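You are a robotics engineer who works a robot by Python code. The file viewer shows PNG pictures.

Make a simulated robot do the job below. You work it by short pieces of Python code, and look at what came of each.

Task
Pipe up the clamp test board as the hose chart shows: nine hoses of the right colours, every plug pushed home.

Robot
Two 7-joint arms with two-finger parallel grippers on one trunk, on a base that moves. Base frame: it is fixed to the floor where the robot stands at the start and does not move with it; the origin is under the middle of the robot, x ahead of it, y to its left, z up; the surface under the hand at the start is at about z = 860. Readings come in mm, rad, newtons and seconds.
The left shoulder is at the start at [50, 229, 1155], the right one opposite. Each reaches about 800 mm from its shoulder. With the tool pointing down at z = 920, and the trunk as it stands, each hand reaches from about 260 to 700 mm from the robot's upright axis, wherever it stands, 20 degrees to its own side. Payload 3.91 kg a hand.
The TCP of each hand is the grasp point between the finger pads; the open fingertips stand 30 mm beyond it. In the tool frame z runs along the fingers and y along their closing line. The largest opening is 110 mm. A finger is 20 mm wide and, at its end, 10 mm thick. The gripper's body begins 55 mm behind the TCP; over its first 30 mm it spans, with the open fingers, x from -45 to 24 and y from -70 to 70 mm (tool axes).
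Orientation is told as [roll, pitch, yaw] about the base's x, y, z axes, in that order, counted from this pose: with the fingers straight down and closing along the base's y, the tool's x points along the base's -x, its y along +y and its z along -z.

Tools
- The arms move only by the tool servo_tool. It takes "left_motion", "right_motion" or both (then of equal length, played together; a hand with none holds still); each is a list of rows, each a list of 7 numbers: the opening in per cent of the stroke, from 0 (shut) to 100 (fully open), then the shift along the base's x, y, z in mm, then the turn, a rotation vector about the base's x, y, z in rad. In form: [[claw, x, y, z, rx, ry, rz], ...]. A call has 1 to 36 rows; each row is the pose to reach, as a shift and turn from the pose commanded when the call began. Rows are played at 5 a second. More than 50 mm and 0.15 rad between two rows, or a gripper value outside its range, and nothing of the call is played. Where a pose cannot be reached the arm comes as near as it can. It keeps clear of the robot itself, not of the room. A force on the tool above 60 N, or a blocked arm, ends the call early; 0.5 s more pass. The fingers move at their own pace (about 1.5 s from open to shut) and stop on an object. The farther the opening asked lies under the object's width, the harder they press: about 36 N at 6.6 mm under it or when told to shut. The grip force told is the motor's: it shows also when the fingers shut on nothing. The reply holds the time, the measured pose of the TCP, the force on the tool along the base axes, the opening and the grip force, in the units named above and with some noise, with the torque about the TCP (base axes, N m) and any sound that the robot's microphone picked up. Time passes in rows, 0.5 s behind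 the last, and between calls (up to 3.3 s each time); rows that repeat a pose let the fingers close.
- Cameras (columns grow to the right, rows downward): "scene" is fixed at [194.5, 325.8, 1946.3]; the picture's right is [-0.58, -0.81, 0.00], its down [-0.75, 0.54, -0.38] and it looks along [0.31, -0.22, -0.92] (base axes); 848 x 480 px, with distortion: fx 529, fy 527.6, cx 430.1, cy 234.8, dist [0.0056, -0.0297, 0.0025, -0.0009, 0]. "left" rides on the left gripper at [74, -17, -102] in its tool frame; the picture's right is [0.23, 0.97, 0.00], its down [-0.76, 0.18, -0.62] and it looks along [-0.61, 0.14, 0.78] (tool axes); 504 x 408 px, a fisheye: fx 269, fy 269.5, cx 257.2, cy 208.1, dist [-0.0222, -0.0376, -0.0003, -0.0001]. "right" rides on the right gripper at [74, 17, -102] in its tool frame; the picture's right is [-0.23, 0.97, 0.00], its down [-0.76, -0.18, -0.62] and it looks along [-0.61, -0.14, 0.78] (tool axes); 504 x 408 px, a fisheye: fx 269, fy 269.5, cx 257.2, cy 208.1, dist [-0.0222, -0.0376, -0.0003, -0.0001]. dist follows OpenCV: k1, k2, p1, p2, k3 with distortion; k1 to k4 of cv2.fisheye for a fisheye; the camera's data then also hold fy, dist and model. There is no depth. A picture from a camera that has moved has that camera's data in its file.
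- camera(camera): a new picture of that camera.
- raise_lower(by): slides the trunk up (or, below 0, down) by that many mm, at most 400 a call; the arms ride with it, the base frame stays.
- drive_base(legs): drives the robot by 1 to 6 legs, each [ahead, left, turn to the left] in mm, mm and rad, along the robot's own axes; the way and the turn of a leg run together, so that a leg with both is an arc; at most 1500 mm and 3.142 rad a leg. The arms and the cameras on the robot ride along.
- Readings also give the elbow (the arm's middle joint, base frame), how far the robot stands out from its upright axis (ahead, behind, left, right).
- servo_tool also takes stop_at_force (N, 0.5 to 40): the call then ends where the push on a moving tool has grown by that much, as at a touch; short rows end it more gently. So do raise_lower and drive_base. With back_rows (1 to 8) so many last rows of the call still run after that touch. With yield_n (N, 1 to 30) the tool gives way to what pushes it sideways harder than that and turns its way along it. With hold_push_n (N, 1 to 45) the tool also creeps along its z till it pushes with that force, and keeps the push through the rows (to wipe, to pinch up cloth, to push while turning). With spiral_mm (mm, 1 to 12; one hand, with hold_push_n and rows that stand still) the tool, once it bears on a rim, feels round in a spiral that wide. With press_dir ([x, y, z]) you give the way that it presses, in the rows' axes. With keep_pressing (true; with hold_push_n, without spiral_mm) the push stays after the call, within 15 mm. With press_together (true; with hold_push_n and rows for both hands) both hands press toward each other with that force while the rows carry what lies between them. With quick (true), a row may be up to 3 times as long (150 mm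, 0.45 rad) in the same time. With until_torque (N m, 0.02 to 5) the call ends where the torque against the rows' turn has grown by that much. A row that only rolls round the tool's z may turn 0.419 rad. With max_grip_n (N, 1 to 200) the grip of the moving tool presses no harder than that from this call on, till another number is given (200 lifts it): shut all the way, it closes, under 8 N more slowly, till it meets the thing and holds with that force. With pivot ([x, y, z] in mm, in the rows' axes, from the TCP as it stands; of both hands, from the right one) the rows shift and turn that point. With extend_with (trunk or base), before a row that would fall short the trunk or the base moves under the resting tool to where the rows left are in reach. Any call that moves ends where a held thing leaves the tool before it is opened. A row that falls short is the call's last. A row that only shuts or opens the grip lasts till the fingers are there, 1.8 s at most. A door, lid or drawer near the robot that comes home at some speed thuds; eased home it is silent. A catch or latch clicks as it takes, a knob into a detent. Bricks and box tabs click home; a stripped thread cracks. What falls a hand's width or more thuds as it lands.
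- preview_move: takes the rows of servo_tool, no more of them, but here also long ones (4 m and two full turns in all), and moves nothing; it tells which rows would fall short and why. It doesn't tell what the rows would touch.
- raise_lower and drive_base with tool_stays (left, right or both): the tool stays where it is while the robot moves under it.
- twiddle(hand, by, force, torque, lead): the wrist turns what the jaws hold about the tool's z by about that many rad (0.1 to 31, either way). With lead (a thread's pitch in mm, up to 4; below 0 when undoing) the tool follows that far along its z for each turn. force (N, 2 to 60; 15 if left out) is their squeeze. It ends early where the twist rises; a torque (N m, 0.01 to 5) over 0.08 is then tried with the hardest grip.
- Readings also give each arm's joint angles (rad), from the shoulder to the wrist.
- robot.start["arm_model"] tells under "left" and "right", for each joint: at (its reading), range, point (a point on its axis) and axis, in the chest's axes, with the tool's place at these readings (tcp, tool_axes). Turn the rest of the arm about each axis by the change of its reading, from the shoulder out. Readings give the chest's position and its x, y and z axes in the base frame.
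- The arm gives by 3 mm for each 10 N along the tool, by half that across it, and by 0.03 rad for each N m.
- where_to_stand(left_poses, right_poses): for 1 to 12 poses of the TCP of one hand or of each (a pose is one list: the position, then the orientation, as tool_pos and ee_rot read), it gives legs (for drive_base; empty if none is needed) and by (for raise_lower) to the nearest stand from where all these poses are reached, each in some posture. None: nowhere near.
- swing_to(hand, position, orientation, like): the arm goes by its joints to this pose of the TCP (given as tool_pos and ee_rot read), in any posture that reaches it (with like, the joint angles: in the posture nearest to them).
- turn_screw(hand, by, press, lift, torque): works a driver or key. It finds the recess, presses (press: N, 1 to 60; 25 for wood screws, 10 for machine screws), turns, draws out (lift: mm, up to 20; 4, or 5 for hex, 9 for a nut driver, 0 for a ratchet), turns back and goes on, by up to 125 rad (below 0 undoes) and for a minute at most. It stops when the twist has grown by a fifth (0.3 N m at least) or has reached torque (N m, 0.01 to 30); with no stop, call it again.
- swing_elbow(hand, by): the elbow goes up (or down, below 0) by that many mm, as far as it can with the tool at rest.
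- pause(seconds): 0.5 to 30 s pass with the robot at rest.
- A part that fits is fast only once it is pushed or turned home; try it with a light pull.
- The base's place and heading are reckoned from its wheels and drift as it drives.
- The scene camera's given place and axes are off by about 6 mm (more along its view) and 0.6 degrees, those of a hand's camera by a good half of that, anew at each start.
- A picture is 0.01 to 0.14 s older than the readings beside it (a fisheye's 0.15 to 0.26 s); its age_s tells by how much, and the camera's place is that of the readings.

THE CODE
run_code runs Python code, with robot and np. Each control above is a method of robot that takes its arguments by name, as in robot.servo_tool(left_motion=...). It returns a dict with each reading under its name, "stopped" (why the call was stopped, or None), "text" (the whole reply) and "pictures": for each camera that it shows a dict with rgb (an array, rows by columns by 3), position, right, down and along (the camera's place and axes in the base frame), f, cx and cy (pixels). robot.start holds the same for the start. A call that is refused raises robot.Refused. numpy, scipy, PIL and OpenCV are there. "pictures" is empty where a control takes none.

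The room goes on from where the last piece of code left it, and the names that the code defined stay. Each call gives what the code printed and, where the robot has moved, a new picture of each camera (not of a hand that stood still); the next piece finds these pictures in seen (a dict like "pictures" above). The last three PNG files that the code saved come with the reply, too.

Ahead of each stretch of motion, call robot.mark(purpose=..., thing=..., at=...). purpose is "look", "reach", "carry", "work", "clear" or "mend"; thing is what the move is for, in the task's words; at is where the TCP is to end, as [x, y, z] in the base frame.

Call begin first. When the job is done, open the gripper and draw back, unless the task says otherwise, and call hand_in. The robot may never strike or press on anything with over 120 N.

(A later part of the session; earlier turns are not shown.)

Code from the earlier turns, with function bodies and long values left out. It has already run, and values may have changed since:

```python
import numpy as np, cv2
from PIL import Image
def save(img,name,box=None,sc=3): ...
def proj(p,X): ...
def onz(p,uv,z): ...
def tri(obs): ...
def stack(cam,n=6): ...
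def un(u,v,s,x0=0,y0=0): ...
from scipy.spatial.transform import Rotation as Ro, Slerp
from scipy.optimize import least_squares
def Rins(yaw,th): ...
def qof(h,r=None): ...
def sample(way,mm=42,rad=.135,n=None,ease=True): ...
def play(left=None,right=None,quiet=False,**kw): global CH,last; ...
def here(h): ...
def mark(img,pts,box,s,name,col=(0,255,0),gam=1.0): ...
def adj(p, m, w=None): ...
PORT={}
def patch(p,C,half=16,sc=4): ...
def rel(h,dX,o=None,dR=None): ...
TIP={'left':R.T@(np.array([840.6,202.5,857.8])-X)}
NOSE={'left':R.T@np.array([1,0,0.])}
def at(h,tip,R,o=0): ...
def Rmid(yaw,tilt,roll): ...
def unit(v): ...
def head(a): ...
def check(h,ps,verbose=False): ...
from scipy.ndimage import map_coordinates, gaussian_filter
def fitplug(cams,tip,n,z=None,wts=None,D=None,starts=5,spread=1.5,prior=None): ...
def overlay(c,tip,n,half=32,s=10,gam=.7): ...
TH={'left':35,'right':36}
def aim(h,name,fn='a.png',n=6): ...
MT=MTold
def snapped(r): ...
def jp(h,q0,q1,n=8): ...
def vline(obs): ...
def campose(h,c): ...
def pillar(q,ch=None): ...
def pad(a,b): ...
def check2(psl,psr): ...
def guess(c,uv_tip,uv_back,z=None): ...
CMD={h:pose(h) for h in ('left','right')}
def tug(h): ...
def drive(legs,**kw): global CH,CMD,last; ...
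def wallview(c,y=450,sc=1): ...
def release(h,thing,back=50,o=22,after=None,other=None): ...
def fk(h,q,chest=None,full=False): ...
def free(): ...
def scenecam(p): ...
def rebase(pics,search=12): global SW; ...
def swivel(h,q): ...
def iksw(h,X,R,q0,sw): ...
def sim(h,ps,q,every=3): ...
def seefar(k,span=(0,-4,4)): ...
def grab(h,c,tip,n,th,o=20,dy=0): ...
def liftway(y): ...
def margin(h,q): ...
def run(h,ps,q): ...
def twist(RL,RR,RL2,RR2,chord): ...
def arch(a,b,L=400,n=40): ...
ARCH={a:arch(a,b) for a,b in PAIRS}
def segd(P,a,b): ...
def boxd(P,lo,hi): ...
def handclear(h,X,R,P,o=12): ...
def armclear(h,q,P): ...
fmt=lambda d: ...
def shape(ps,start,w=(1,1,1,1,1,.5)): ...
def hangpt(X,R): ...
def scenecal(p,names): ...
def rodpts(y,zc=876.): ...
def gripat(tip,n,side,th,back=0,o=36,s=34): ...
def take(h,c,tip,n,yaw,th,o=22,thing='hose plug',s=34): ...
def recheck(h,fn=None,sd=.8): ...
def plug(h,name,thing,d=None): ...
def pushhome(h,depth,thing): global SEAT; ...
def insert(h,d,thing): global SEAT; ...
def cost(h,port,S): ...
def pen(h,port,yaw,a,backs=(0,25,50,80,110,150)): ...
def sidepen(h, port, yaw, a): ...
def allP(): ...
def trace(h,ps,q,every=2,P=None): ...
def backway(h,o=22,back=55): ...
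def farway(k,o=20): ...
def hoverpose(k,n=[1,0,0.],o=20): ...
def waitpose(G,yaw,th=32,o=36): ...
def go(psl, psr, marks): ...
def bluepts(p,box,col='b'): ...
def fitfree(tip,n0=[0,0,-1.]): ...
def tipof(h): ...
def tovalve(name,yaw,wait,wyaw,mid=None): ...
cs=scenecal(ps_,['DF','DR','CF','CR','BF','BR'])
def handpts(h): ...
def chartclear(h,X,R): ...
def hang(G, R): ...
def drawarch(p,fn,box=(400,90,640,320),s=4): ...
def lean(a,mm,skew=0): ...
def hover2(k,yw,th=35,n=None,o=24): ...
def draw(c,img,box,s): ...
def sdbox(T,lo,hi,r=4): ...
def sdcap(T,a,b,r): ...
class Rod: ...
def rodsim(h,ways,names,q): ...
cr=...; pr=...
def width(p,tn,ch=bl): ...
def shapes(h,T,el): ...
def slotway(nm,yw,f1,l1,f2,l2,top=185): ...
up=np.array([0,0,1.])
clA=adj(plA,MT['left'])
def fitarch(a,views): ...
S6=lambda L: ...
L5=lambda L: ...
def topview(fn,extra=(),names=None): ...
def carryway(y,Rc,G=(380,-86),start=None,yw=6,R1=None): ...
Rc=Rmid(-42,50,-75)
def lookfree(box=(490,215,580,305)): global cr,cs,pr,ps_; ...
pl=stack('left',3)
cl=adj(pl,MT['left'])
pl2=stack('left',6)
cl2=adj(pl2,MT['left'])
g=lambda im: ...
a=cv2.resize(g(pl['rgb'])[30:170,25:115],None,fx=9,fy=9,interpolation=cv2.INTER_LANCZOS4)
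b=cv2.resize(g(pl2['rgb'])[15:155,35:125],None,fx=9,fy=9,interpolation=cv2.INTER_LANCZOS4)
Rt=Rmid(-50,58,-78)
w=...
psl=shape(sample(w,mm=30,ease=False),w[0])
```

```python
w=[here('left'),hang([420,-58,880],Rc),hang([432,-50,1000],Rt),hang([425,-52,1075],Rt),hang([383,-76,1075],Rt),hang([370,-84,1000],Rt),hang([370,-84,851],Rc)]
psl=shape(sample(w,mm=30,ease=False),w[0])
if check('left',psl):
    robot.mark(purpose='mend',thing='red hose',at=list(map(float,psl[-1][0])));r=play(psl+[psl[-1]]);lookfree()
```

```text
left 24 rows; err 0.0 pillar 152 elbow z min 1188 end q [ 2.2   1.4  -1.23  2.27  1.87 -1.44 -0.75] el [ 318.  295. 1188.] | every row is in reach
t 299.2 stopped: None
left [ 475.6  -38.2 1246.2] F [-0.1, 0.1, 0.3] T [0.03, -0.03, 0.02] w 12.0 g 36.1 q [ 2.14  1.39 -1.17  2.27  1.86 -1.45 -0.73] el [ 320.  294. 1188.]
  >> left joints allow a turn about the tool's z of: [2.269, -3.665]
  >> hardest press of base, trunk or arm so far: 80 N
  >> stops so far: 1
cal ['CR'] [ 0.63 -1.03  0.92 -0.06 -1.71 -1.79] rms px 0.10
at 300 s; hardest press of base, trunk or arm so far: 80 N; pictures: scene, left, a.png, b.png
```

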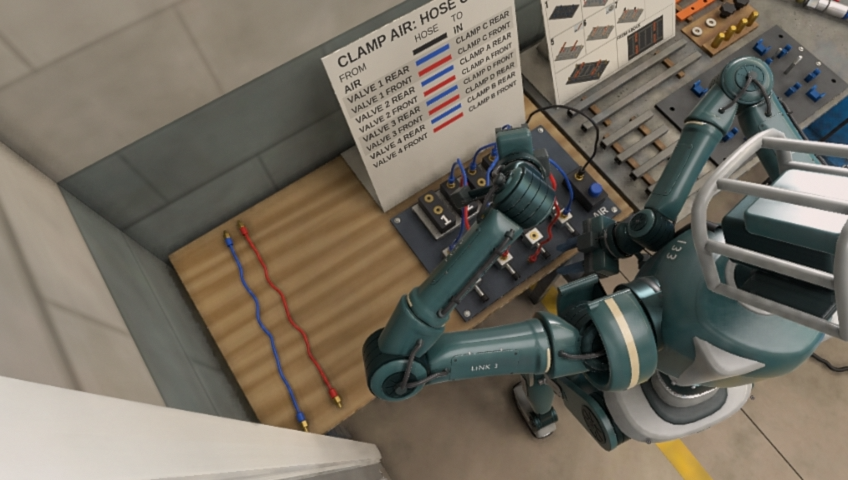

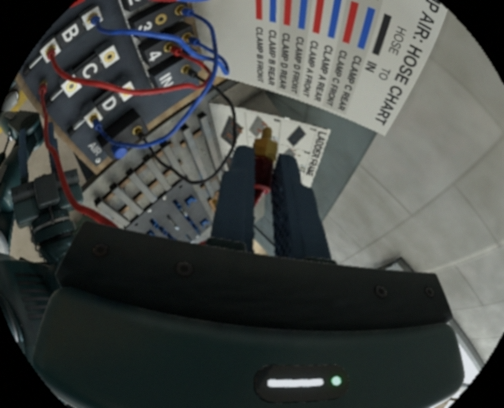

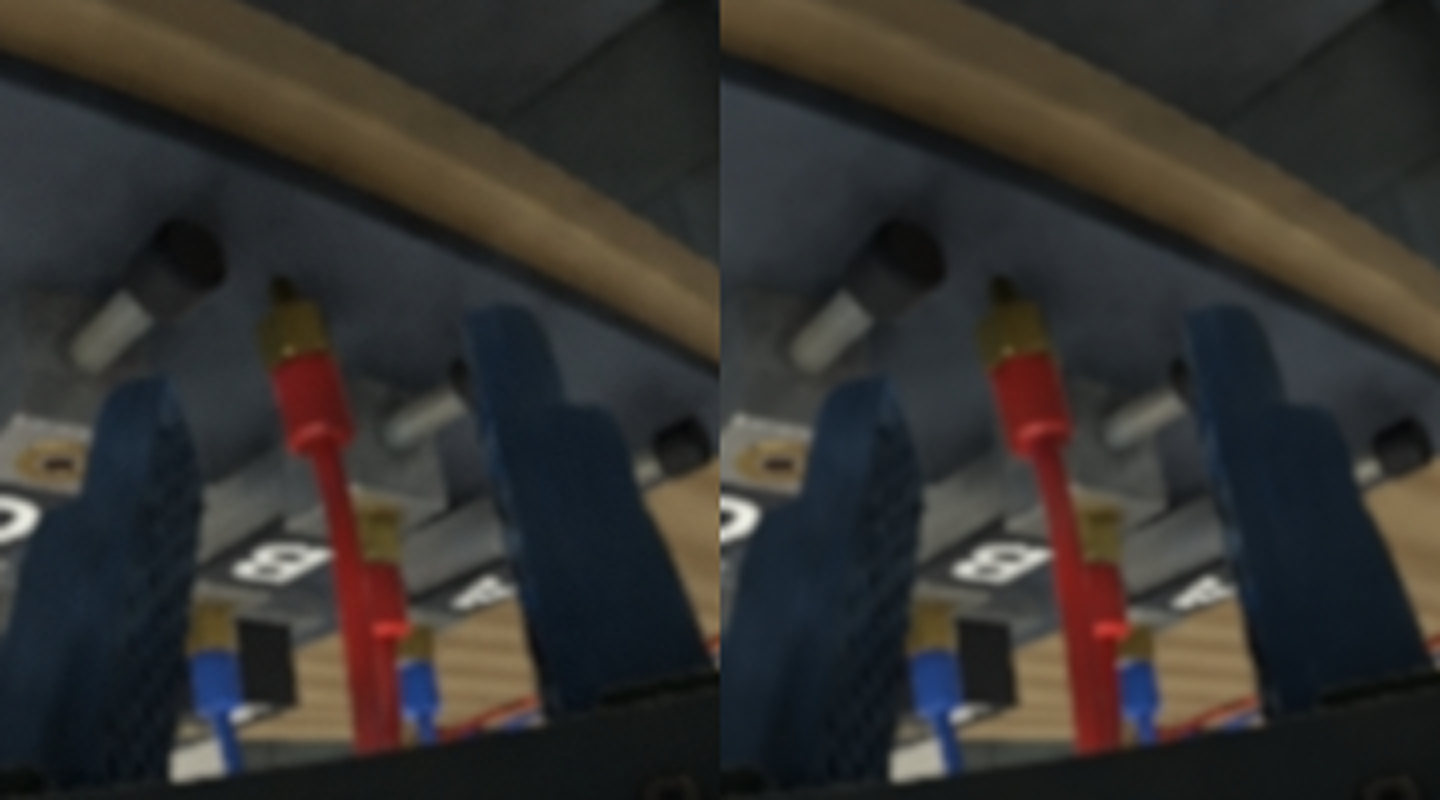

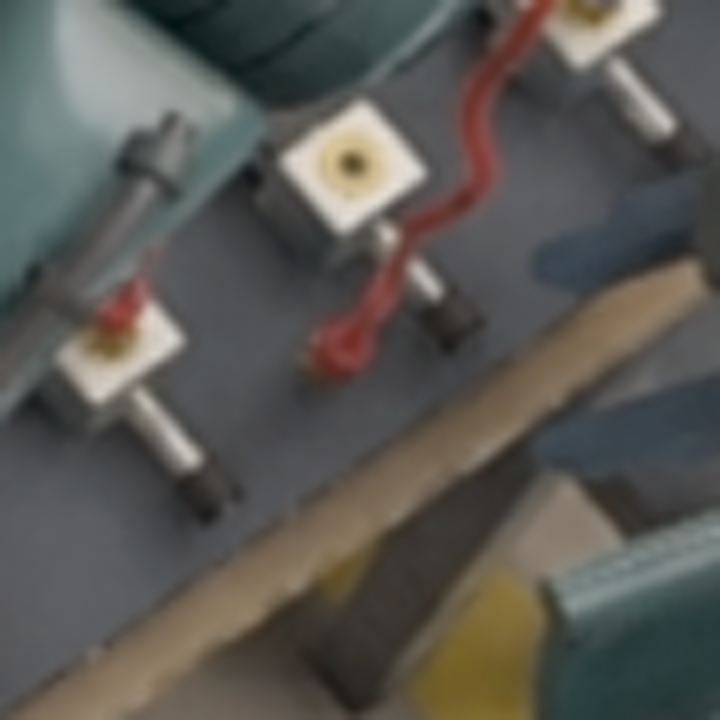

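```python
t0_=np.ravel(onz(cr,[un(280,278,4,180,70)],860.));top,e2=tri([(cs,un(343,352,8,490,215)),(cr,un(320,438,4,180,70))]);print(t0_,top,e2)
t,n,s=fitplug([cr,cs],t0_,unit(t0_-top),wts=[1,.6],starts=8,spread=1.5,prior=lambda t,n:.5*((t[2]-860.5)/1)**2);print(t,n,s)
Image.fromarray(np.hstack([overlay(cr,t,n,40,9),overlay(cs,t,n,20,18)])).save('a.png')
RP=np.r_[rodpts(-121.3,875),rodpts(-36.7,875)]
for yw in (50,58):
    X,R,_=gripat(t,n,head(yw),32,s=35);T=(RP-X)@R;print(yw,'rod %.1f'%boxd(T,[-10,-22,-55],[10,22,30]).min(),fmt(handclear('right',X,R,allP())),run('right',sample([here('right'),(X-head(yw)*12+[0,0,13],R,22),(X,R,22)],mm=16),qof('right')))
```

```text
[384.05 -85.79 860.  ] [379.47 -83.24 899.1 ] [1.5, 1.5]
[383.79 -86.8  860.9 ] [ 0.1  -0.05 -0.99] 104.96064135802897
50 rod 16.8 fing 48 body 51 neck 82 cam 127 (array([ 1.75, -0.19, -1.91,  2.04, -2.23,  1.05, -1.81]), np.float64(9.786930472982825e-05), np.float64(0.20681438458867804), np.int64(2), np.float64(0.04224498285521738))
58 rod 18.6 fing 48 body 46 neck 78 cam 112 (array([ 1.77, -0.16, -1.92,  2.03, -2.19,  0.94, -1.98]), np.float64(0.00020487687259716005), np.float64(0.2451612291767599), np.int64(2), np.float64(0.06026072184317477))
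at 300 s; hardest press of base, trunk or arm so far: 80 N; pictures: a.png
```

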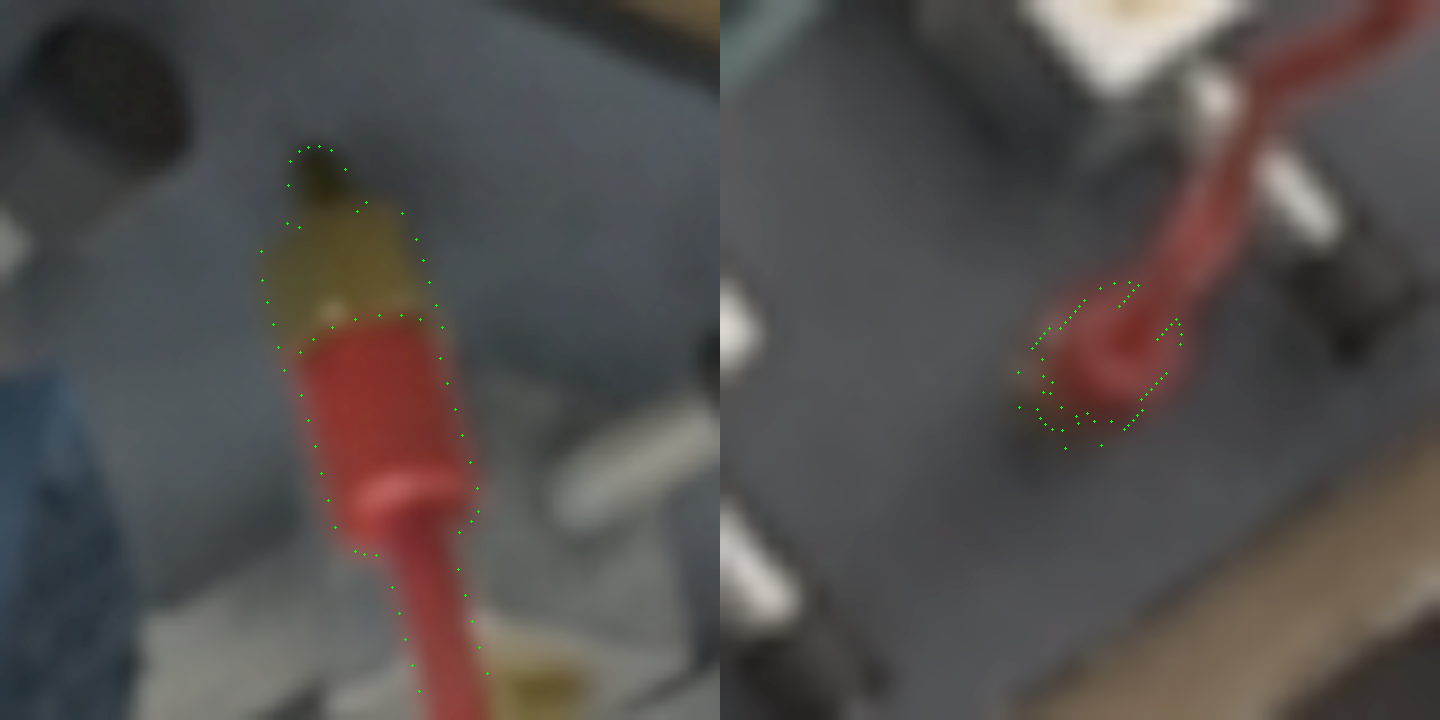

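```python
pic=take('right',cr,t+unit(t-cr['position'])*.7,unit([.09,-.045,-1]),50,32,24,'red hose',s=35)
th=TH['right'];DR=PORT['DR'];P3=PORT['3F'];yl=-33;f=head(yl);l=head(yl+90);RL=Rins(yl,35)
wr=[here('right'),at('right',tipof('right')+[-4,-3,62],Rins(50,th)),at('right',[376,-170,945],Rins(48,th)),at('right',[398,-245,945],Rins(40,th)),at('right',[445,-243,938],Rins(32,th)),at('right',DR+[-3,-7,24],Rins(34,th)),at('right',DR+[0,0,12],Rins(34,th))]
psr=sample(wr,mm=26);print(len(psr));q=trace('right',psr,qof('right'),1)
print([round(min(np.linalg.norm(allP()-(X+R@(TIP['right']-s_*NOSE['right'])),axis=1).min() for s_ in (0,15,30))) for X,R,o in psr])
check('right',psr+[at('right',DR-[0,0,24],wr[-1][1])])
```

```text
move [ 41.33  36.55 -31.5 ] turn [-2.66 -5.18  0.37]
None [370.7, -92.9, 913.3] [0.0, 0.6, 0.2]
t 303.7 stopped: None
right [370.6 -92.9 913.2] F [-0.4, 0.8, -0.1] T [0.02, 0.0, 0.0] w 12.0 g 35.9 q [ 1.75 -0.19 -1.9   2.03 -2.21  1.03 -1.82] el [ 369. -431. 1187.]
  >> right joints allow a turn about the tool's z of: [5.76, -1.396]
  >> hardest press of base, trunk or arm so far: 80 N
  >> stops so far: 1
in hand [18.59 -0.57 52.72] angle 32.0 ny 0.008 shift [ 1.04 -0.57  1.03] score 37.5
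15
  0 [372. -93. 929.] [ 1.78 -0.17 -1.86  2.04 -2.16  1.02 -1.85] e0 m0.23 dq0.06 el [ 367. -435. 1198.] fing 46
  1 [373. -95. 953.] [ 1.81 -0.13 -1.8   2.05 -2.06  1.01 -1.91] e0 m0.27 dq0.10 el [ 364. -446. 1211.] fing 46
  2 [373. -99. 978.] [ 1.84 -0.08 -1.74  2.06 -1.95  1.01 -1.97] e0 m0.32 dq0.11 el [ 360. -461. 1220.] fing 45
  3 [ 371. -120.  990.] [ 1.86 -0.   -1.72  2.12 -1.92  1.02 -1.97] e0 m0.39 dq0.07 el [ 354. -483. 1229.] body 51
  4 [ 369. -144.  996.] [ 1.88  0.08 -1.71  2.19 -1.91  1.02 -1.98] e0 m0.33 dq0.08 el [ 347. -507. 1233.] body 47
  5 [ 368. -169.  999.] [ 1.89  0.17 -1.72  2.25 -1.9   1.01 -2.  ] e0 m0.27 dq0.09 el [ 337. -533. 1236.] fing 46
  6 [ 369. -194. 1000.] [ 1.89  0.25 -1.73  2.3  -1.91  1.01 -2.01] e0 m0.21 dq0.08 el [ 326. -557. 1236.] fing 31
  7 [ 372. -218. 1000.] [ 1.9   0.34 -1.75  2.34 -1.91  1.01 -2.02] e0 m0.17 dq0.09 el [ 314. -580. 1235.] fing 21
  8 [ 379. -242. 1000.] [ 1.9   0.42 -1.77  2.36 -1.9   1.   -2.05] e0 m0.15 dq0.08 el [ 300. -602. 1233.] fing 29
  9 [ 399. -252.  999.] [ 1.9   0.43 -1.78  2.32 -1.91  1.02 -2.03] e0 m0.19 dq0.04 el [ 298. -605. 1231.] fing 21
  10 [ 423. -251.  995.] [ 1.88  0.4  -1.79  2.24 -1.92  1.02 -2.01] e0 m0.27 dq0.08 el [ 305. -597. 1228.] fing 9
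  11 [ 447. -246.  990.] [ 1.86  0.36 -1.81  2.15 -1.92  1.01 -2.03] e0 m0.36 dq0.09 el [ 313. -587. 1223.] body -2
  12 [ 467. -233.  982.] [ 1.84  0.31 -1.81  2.06 -1.92  0.99 -2.08] e0 m0.45 dq0.09 el [ 323. -573. 1217.] body -9
  13 [ 479. -217.  969.] [ 1.8   0.24 -1.83  1.99 -1.94  0.96 -2.09] e0 m0.53 dq0.07 el [ 334. -558. 1207.] body -10
  14 [ 481. -213.  961.] [ 1.79  0.23 -1.84  1.97 -1.96  0.96 -2.08] e0 m0.54 dq0.02 el [ 338. -553. 1203.] body -15
[61, 62, 60, 76, 83, 64, 49, 39, 41, 38, 34, 42, 54, 68, 71]
right 16 rows; err 0.0 pillar 1000000000 elbow z min 1180 end q [ 1.71  0.21 -1.89  1.96 -2.07  0.93 -2.04] el [ 343. -550. 1180.] | every row is in reach
at 304 s; hardest press of base, trunk or arm so far: 80 N; pictures: scene, right, a.png
```

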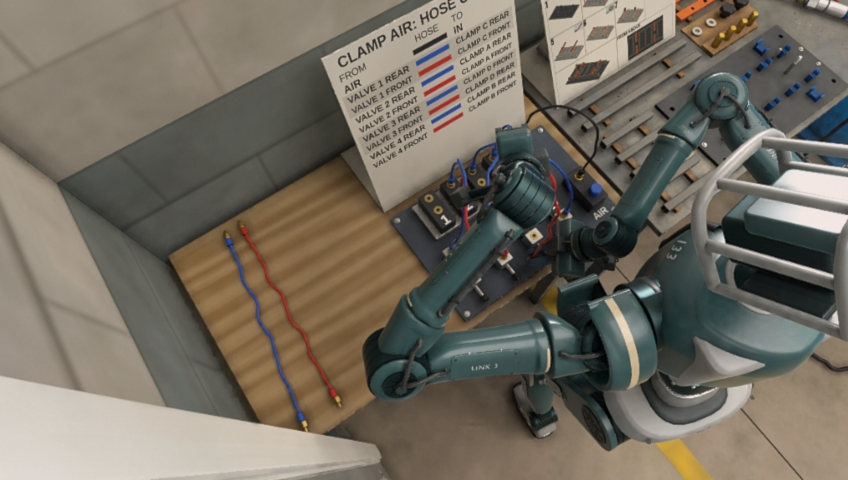

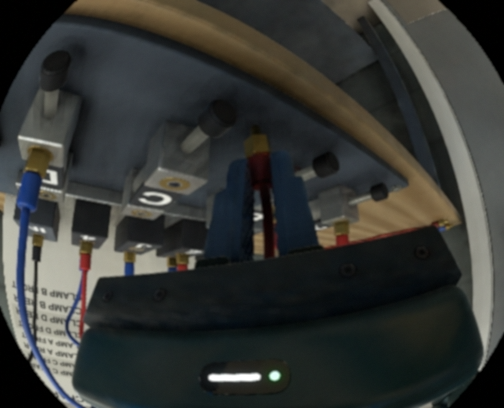

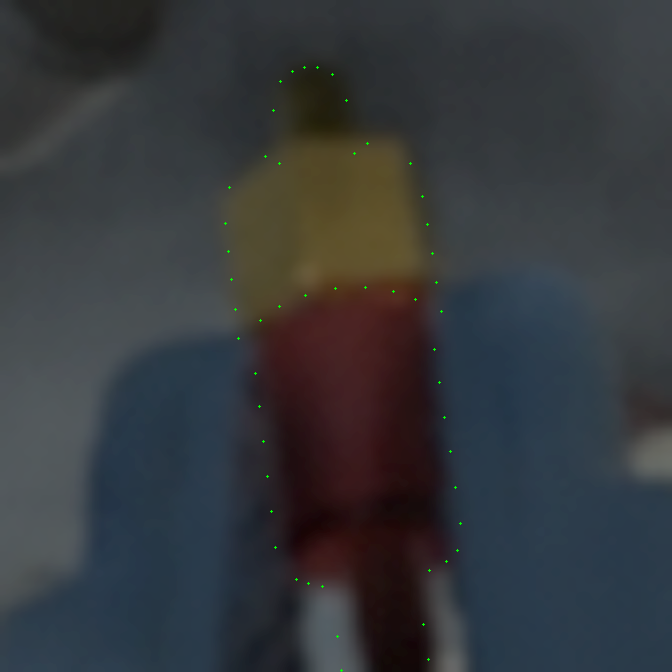

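```python
w1=at('left',P3+f*12+l*28+up*190,RL)
wl2=[w1,at('left',P3+f*10+l*28+up*112,RL),at('left',P3+f*2+l*8+up*84,RL),at('left',P3+f*0+l*-6+up*60,RL),at('left',P3+l*-1+up*28,RL),at('left',P3+[0,2,12],RL)]
p1=sample([here('left'),w1],mm=42,ease=False);p2=sample(wl2,mm=20)
psl=[(.5*(p1[0][0]+CMD['left'][0]),Slerp([0,1],Ro.from_matrix([CMD['left'][1],p1[0][1]]))(.5).as_matrix(),0)]+p1+p2
q=trace('left',psl,qof('left'),2)
for X,R,o in p2:
    tip=X+R@TIP['left'];print(tip.round(),{a:round(min(np.linalg.norm(ARCH[a]-(tip+up*s_),axis=1).min() for s_ in (0,12,24))) for a in ('2R','2F','3R','4R')})
check('left',psl+[at('left',P3-[0,0,24],RL)]);check2(psl,psr)
q,_,_,_,_=run('left',p1,qof('left'))
class Rod2(Rod):
    def __init__(s,a):
        P=ARCH[a][2:-2];s.P0=np.r_[[P[0]-[0,0,10]],P,[P[-1]-[0,0,10]]];s.P=s.P0.copy();s.l=np.linalg.norm(np.diff(s.P0,axis=0),axis=1);d=np.diff(s.P0,axis=0)/s.l[:,None];s.k0=d[1:]-d[:-1]
    def el(s,P):
        d=np.diff(P,axis=0);n=np.linalg.norm(d,axis=1);k=d[1:]/s.l[1:,None]-d[:-1]/s.l[:-1,None]-s.k0;B=120.
        E=.5*B*(k**2).sum()+.5*8*((n-s.l)**2).sum();gd=8*((n-s.l)/n)[:,None]*d;gd[1:]+=B*k/s.l[1:,None];gd[:-1]-=B*k/s.l[:-1,None]
        g=np.zeros_like(P);g[1:]+=gd;g[:-1]-=gd;return E,g
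Rod0=Rod;Rod=Rod2
seat=at('left',P3-[0,0,12],RL);out,rods=rodsim('left',[wl2+[seat]],['2R','2F','4R','4F','3R'],q);print(out)
for a in ('4R','3R'): print(a,((rods[a].P-seat[0])@seat[1])[4:-4:4].round().tolist())
```

```text
0 [ 481.  -39. 1242.] [ 2.12  1.39 -1.19  2.27  1.83 -1.44 -0.69] e0 m0.25 dq0.05 el [ 321.  293. 1187.] fing 126
  2 [ 497.  -45. 1229.] [ 2.1   1.36 -1.23  2.26  1.77 -1.44 -0.48] e0 m0.25 dq0.14 el [ 329.  288. 1190.] fing 112
  4 [ 518.  -51. 1212.] [ 2.06  1.31 -1.28  2.24  1.69 -1.44 -0.21] e0 m0.28 dq0.13 el [ 342.  280. 1193.] fing 97
  6 [ 540.  -58. 1194.] [ 2.03  1.26 -1.33  2.19  1.63 -1.44  0.05] e0 m0.32 dq0.13 el [ 357.  270. 1196.] fing 86
  8 [ 561.  -65. 1177.] [ 1.99  1.21 -1.37  2.13  1.59 -1.44  0.29] e0 m0.38 dq0.12 el [ 371.  259. 1198.] fing 75
  10 [ 582.  -72. 1160.] [ 1.95  1.15 -1.41  2.06  1.57 -1.43  0.51] e0 m0.45 dq0.11 el [ 385.  248. 1199.] fing 64
  12 [ 592.  -75. 1140.] [ 1.91  1.14 -1.44  2.04  1.55 -1.4   0.63] e0 m0.48 dq0.02 el [ 390.  244. 1194.] fing 53
  14 [ 592.  -74. 1102.] [ 1.84  1.18 -1.48  2.1   1.47 -1.32  0.65] e0 m0.42 dq0.04 el [ 384.  252. 1181.] fing 30
  16 [ 587.  -76. 1064.] [ 1.78  1.2  -1.53  2.16  1.38 -1.25  0.7 ] e0 m0.36 dq0.05 el [ 381.  256. 1169.] body 4
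  18 [ 568.  -92. 1035.] [ 1.73  1.19 -1.56  2.24  1.28 -1.21  0.81] e0 m0.27 dq0.06 el [ 386.  252. 1163.] fing -11
  20 [566. -95. 999.] [ 1.65  1.19 -1.61  2.26  1.16 -1.15  0.86] e0 m0.25 dq0.06 el [ 387.  252. 1152.] body -20
  22 [567. -90. 973.] [ 1.6   1.2  -1.65  2.26  1.09 -1.1   0.87] e0 m0.25 dq0.02 el [ 384.  255. 1144.] neck -30
[ 609.  -86. 1089.] {'2R': 60, '2F': 82, '3R': 63, '4R': 66}
[ 608.  -85. 1070.] {'2R': 52, '2F': 73, '3R': 51, '4R': 55}
[ 608.  -85. 1050.] {'2R': 46, '2F': 66, '3R': 40, '4R': 50}
[ 607.  -85. 1031.] {'2R': 43, '2F': 61, '3R': 31, '4R': 50}
[ 603.  -87. 1013.] {'2R': 45, '2F': 58, '3R': 23, '4R': 46}
[592. -95. 999.] {'2R': 55, '2F': 60, '3R': 21, '4R': 39}
[ 584. -103.  984.] {'2R': 66, '2F': 65, '3R': 23, '4R': 42}
[ 580. -108.  967.] {'2R': 74, '2F': 67, '3R': 33, '4R': 56}
[ 582. -105.  948.] {'2R': 72, '2F': 63, '3R': 36, '4R': 68}
[ 583. -102.  929.] {'2R': 69, '2F': 59, '3R': 35, '4R': 70}
[ 583. -101.  922.] {'2R': 67, '2F': 58, '3R': 35, '4R': 71}
left 24 rows; err 0.0 pillar 154 elbow z min 1132 end q [ 1.52  1.19 -1.69  2.24  0.97 -1.03  0.92] el [ 388.  252. 1132.] | every row is in reach
23 every row is in reach
['max F 0.9 | 2R d0 R29 F0.0 ; 2F d7 R36 F0.1 B; 4R d56 R37 F0.3 BN; 4F d0 R42 F0.0 ; 3R d0 R67 F0.0 ']
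4R [[-82.0, -37.0, 38.0], [-107.0, -58.0, 14.0], [-102.0, -75.0, -21.0], [-78.0, -67.0, -51.0], [-46.0, -67.0, -75.0], [-22.0, -53.0, -102.0], [12.0, -39.0, -116.0], [46.0, -26.0, -102.0], [69.0, -11.0, -72.0]]
3R [[-51.0, 19.0, 12.0], [-69.0, 9.0, -22.0], [-82.0, -13.0, -54.0], [-83.0, -42.0, -82.0], [-70.0, -76.0, -99.0], [-51.0, -112.0, -104.0], [-26.0, -141.0, -95.0], [2.0, -162.0, -74.0], [31.0, -176.0, -49.0]]
at 304 s; hardest press of base, trunk or arm so far: 80 N; pictures: scene
```

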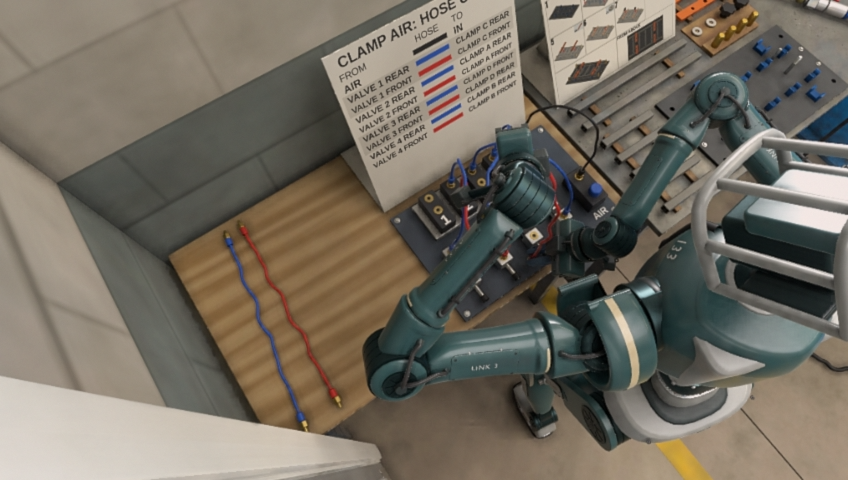

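```python
robot.mark(purpose='carry',thing='red hose',at=list(map(float,psl[-1][0])))
r=play(psl+[psl[-1]],psr);tl,nl,i1=recheck('left');tr,nr,i2=recheck('right');Image.fromarray(np.hstack([i1,i2])).save('c.png')
dl,pl,cl=aim('left','3F','a.png');dr,pr,cr=aim('right','DR','b.png')
```

```text
t 308.7 stopped: None
left [567.3 -89.5 973.7] F [-0.7, -0.1, 2.7] T [0.18, 0.11, 0.03] w 12.0 g 35.6 q [ 1.62  1.2  -1.69  2.26  1.09 -1.08  0.88] el [ 387.  256. 1152.]
right [ 479.  -213.2  960.9] F [-0.2, -0.3, 0.8] T [-0.02, 0.02, 0.0] w 12.0 g 35.8 q [ 1.78  0.22 -1.84  1.98 -1.97  0.96 -2.06] el [ 340. -553. 1208.]
  >> left joints allow a turn about the tool's z of: [4.014, -2.094]
  >> right joints allow a turn about the tool's z of: [5.934, -2.443]
  >> hardest press of base, trunk or arm so far: 80 N
  >> stops so far: 1
in hand [13.36 -0.57 52.24] angle 35.8 ny 0.009 shift [-0.14 -0.47 -0.58] score 31.8
in hand [18.62 -0.52 52.53] angle 32.1 ny 0.011 shift [ 0.03 -0.52 -0.18] score 36.8
cal ['3F'] [ 0.37 -1.81  1.54 -1.07 -1.02 -0.66] rms px 0.07
port-tip [  0.43   0.03 -13.9 ] score 0.97 model [  0.55  -0.09 -13.9 ] nose [-0.011, -0.002, -1.0] cam-CMD [-0.39  0.11  0.35]
cal ['CF', 'DR'] [-0.19 -0.81 -0.77 -0.52  0.81 -0.73] rms px 0.06
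port-tip [  0.5    0.47 -12.53] score 0.94 model [  0.37   0.34 -12.53] nose [-0.004, -0.002, -1.0] cam-CMD [-0.03  0.76  1.46]
at 309 s; hardest press of base, trunk or arm so far: 80 N; pictures: scene, right, left, c.png, a.png, b.png
```

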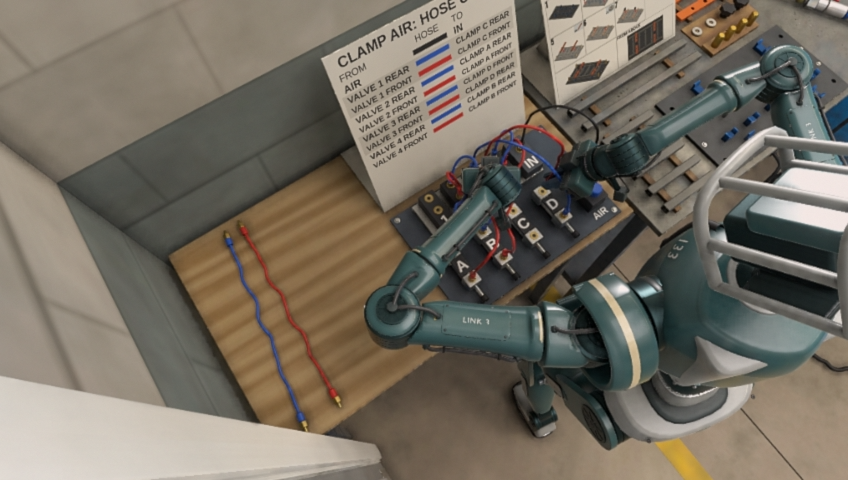

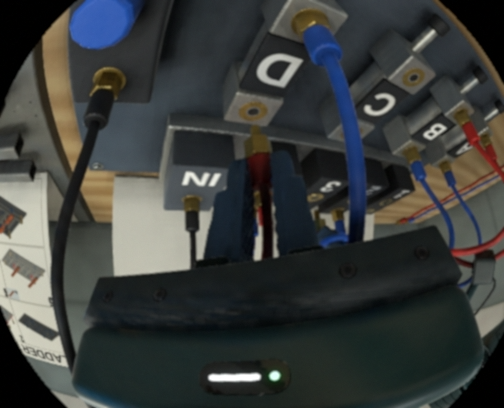

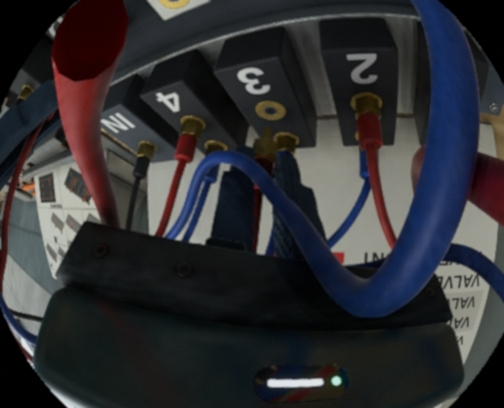

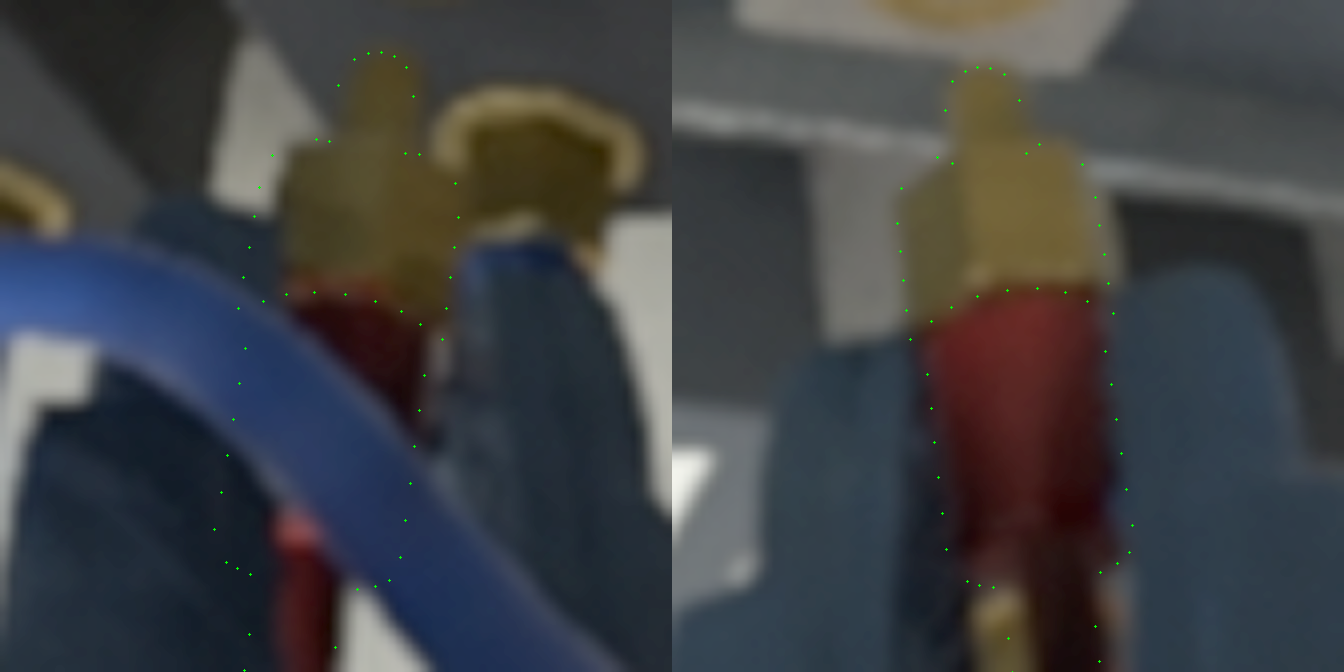

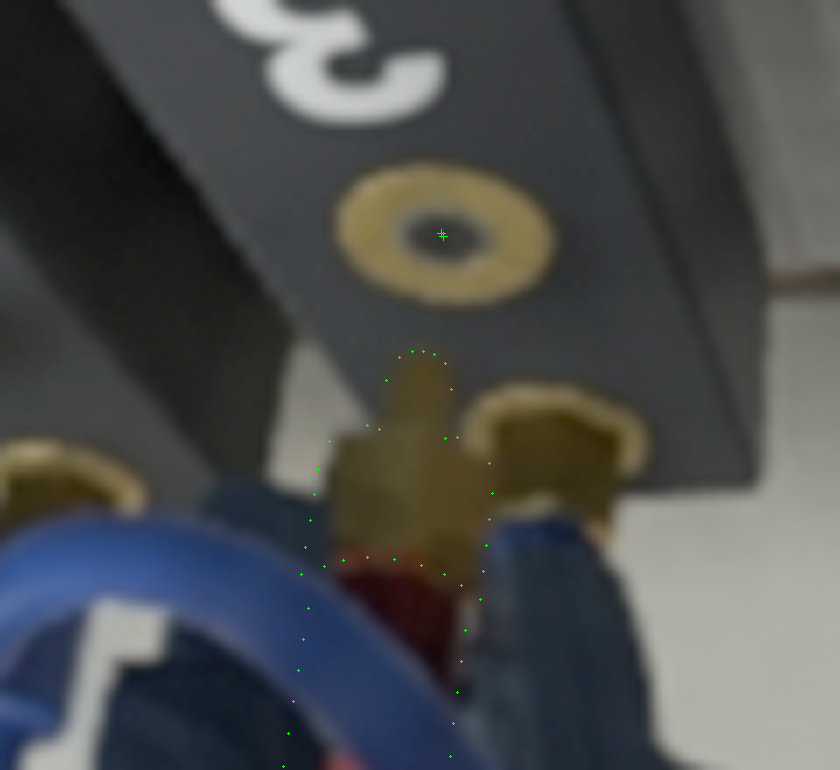

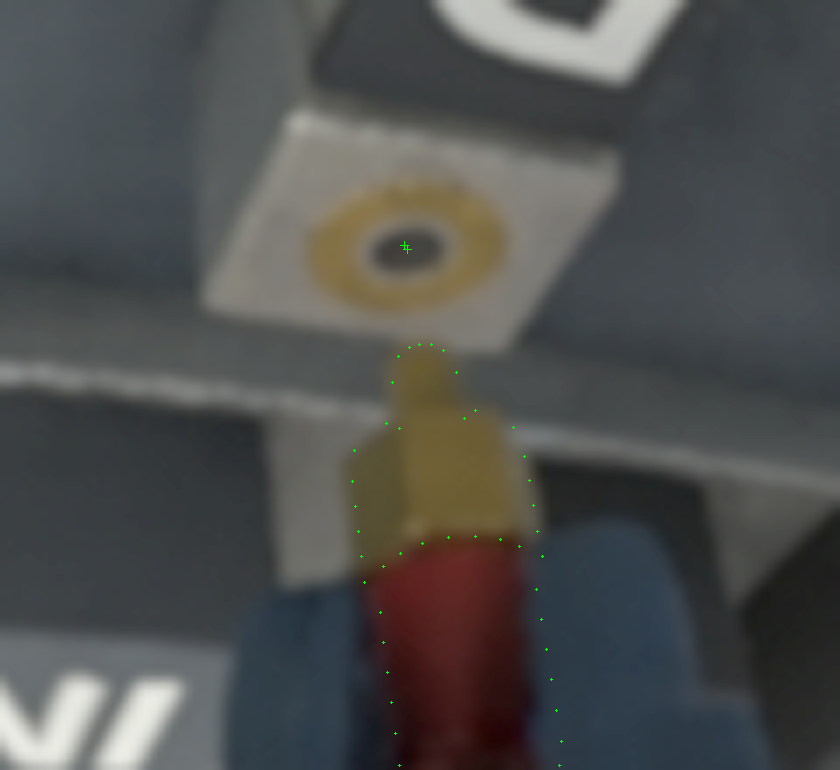

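```python
def ringr(c,C,sc=8):
    im=patch(c,C,16,sc).astype(float);yel=(im[...,0]+im[...,1])/2-im[...,2];lum=im.mean(2);m=(len(im)-1)/2;pts=[]
    for a in np.radians(np.arange(0,360,10)):
        r=np.arange(7,13.5,.05);v=map_coordinates(lum+yel,[m+r*sc*np.sin(a),m+r*sc*np.cos(a)],order=1);hi=v[:15].mean();lo=v[-15:].mean()
        k=np.argmax((v-(hi+lo)/2)*np.sign(hi-lo)<0);pts.append([r[k]*np.cos(a),r[k]*np.sin(a)])
    pts=np.array(pts);s=least_squares(lambda x:np.linalg.norm(pts-x[:2],axis=1)-x[2],[0,0,10],loss='soft_l1',f_scale=.2);return s.x,np.std(s.fun)
print('3F',ringr(cl,PORT['3F']),cl['position']-PORT['3F'])
for nm in ('3F','1F','1R'):
    for c_,lab in ((cl2,'cl2'),(clA,'clA')):
        uv=proj(c_,PORT[nm])
        if 10<uv[0]<490 and 8<uv[1]<400: print(lab,nm,ringr(c_,PORT[nm]))
# rings around the seated plugs give the camera's height too
ob={'2F':(366.5,101),'4F':(193,124),'3R':(286.5,139.5),'IN':(146,147)}
save(pl['rgb'],'a.png',(120,70,400,190),6)
Image.fromarray(mark(pl['rgb'],np.vstack([proj(cl,PORT[n]+10*np.array([np.cos(a),np.sin(a),0])) for n in ('2F','4F','3R','IN','3F','4R') for a in np.radians(np.arange(0,360,30))]),(120,70,400,190),7,None,gam=.7)).save('a.png')
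```

```text
3F (array([-0.1 ,  0.04,  9.81]), np.float64(0.16713083499385256)) [-123.26   57.33  106.77]
at 309 s; hardest press of base, trunk or arm so far: 80 N; pictures: a.png
```

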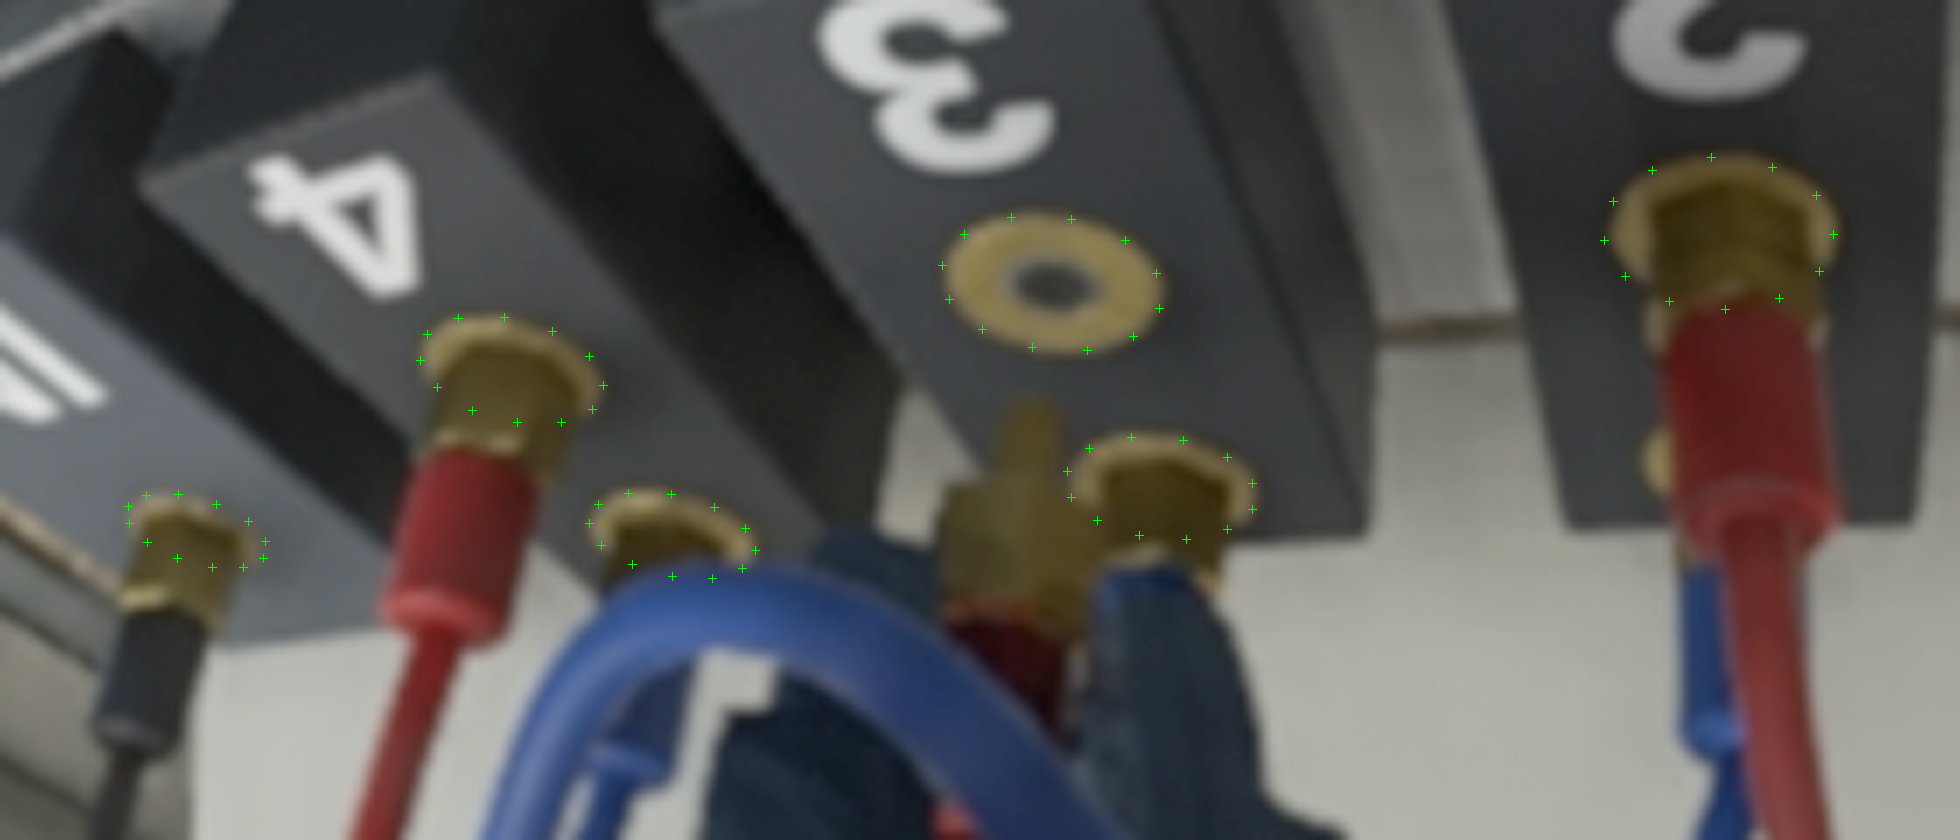

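```python
ok=plug('left','3F','red hose',np.array([.3,.2,-13.6]));print('3F',ok)
if ok: ok=plug('right','DR','red hose');print('DR',ok)
```

```text
depth 3.8 [-2.6  0.6  8. ] None
t 311.3 stopped: None
left [566.7 -89.9 948.3] F [-0.8, 5.9, 24.5] T [0.09, -0.14, 0.12] w 12.1 g 35.8 q [ 1.54  1.2  -1.71  2.26  0.96 -1.03  0.93] el [ 388.  256. 1139.]
  >> left joints allow a turn about the tool's z of: [4.189, -2.094]
  >> heard: snap
  >> hardest press of base, trunk or arm so far: 80 N
  >> stops so far: 1
depth 11.8 snap True
t 312.3 stopped: None
left [566.5 -89.5 948.9] F [2.5, -0.7, -4.4] T [0.11, 0.06, 0.02] w 12.1 g 35.7 q [ 1.55  1.2  -1.7   2.25  1.01 -1.05  0.91] el [ 386.  254. 1139.]
  >> left joints allow a turn about the tool's z of: [4.189, -2.094]
  >> hardest press of base, trunk or arm so far: 80 N
  >> stops so far: 1
pull -4.4 N
3F True
cal ['CF', 'DR'] [-0.77 -1.49  0.08  0.24  1.22 -0.92] rms px 0.14
port-tip [ -0.26   0.47 -12.55] score 0.94 model [ -0.26   0.47 -12.55] nose [-0.005, -0.001, -1.0] cam-CMD [1.27 1.25 0.64]
depth 5.9 [1.5 0.4 4. ] None
t 314.9 stopped: None
right [ 480.6 -211.6  935.3] F [-1.3, -1.9, 22.0] T [0.05, -0.02, -0.02] w 12.0 g 35.7 q [ 1.72  0.22 -1.88  1.97 -2.07  0.93 -2.03] el [ 347. -551. 1187.]
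  >> right joints allow a turn about the tool's z of: [5.934, -2.269]
  >> heard: snap
  >> hardest press of base, trunk or arm so far: 80 N
  >> stops so far: 1
depth 13.7 snap True
t 315.8 stopped: None
right [ 481.3 -212.1  937.7] F [-1.4, 0.2, -5.3] T [0.02, 0.06, 0.03] w 12.0 g 35.4 q [ 1.73  0.21 -1.88  1.97 -2.04  0.94 -2.05] el [ 346. -550. 1188.]
  >> right joints allow a turn about the tool's z of: [5.934, -2.443]
  >> hardest press of base, trunk or arm so far: 80 N
  >> stops so far: 1
pull -5.3 N
DR True
at 316 s; hardest press of base, trunk or arm so far: 80 N; pictures: scene, right, left, b.png
```

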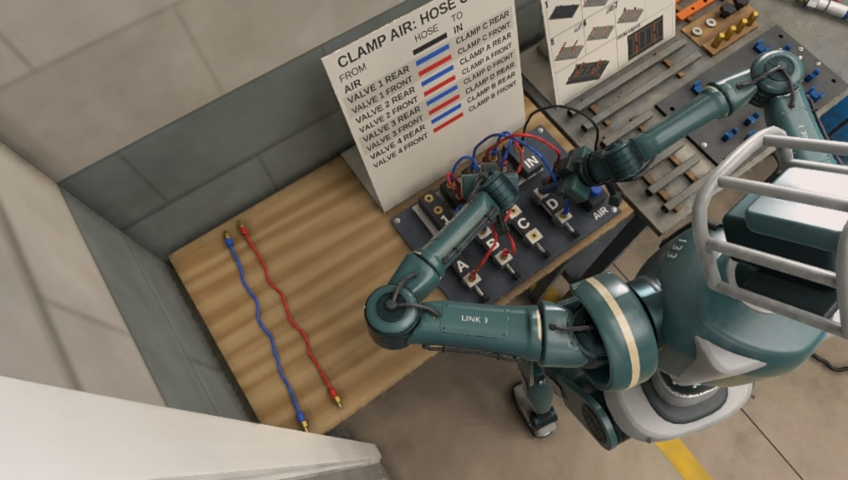

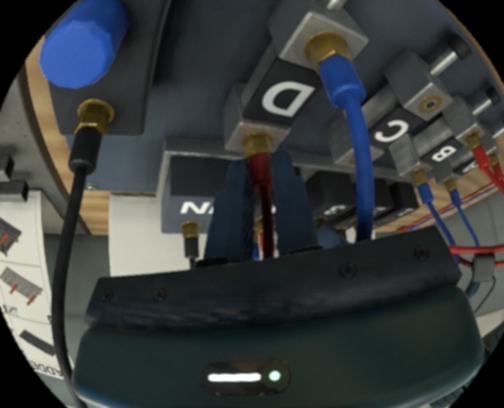

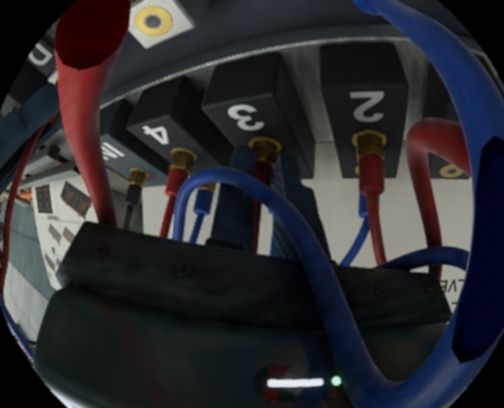

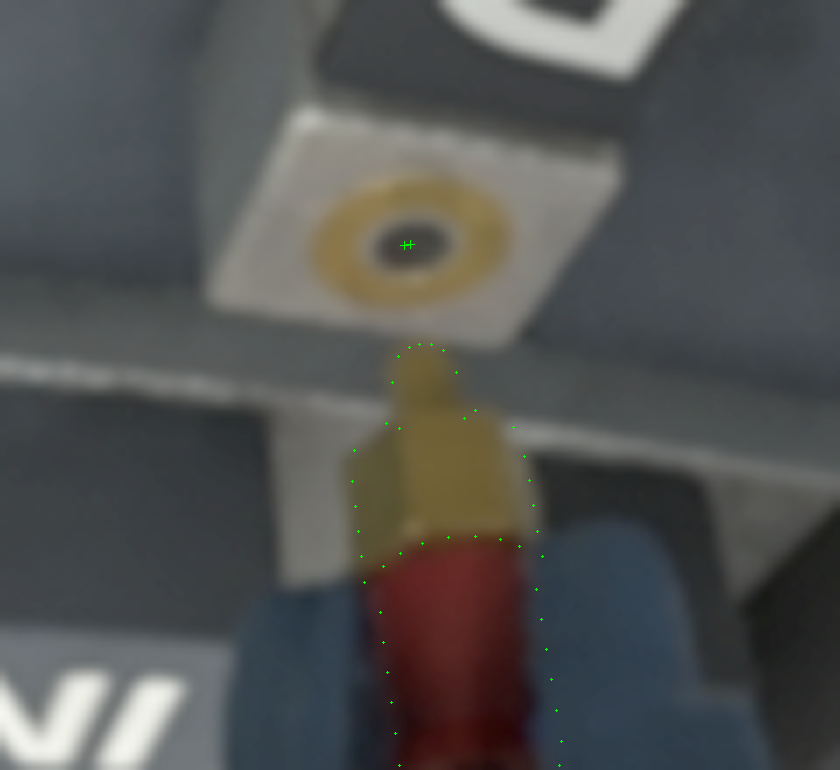

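```python
ps_=stack('scene',6);pr=stack('right',6);pl=stack('left',4);cl=adj(pl,MT['left']);cr=adj(pr,MT['right'])
Image.fromarray(mark(g(ps_['rgb']),[proj(cs,cl['position'])],(430,120,580,300),8,None)).save('a.png')
Image.fromarray(mark(g(pr['rgb']),[proj(cr,cl['position'])],(384,130,504,340),8,None)).save('b.png');print(cl['position'])
save(g(pl['rgb']),'c.png',None,3)
```

```text
[459.25 -44.11 992.5 ]
at 316 s; hardest press of base, trunk or arm so far: 80 N; pictures: a.png, b.png, c.png
```

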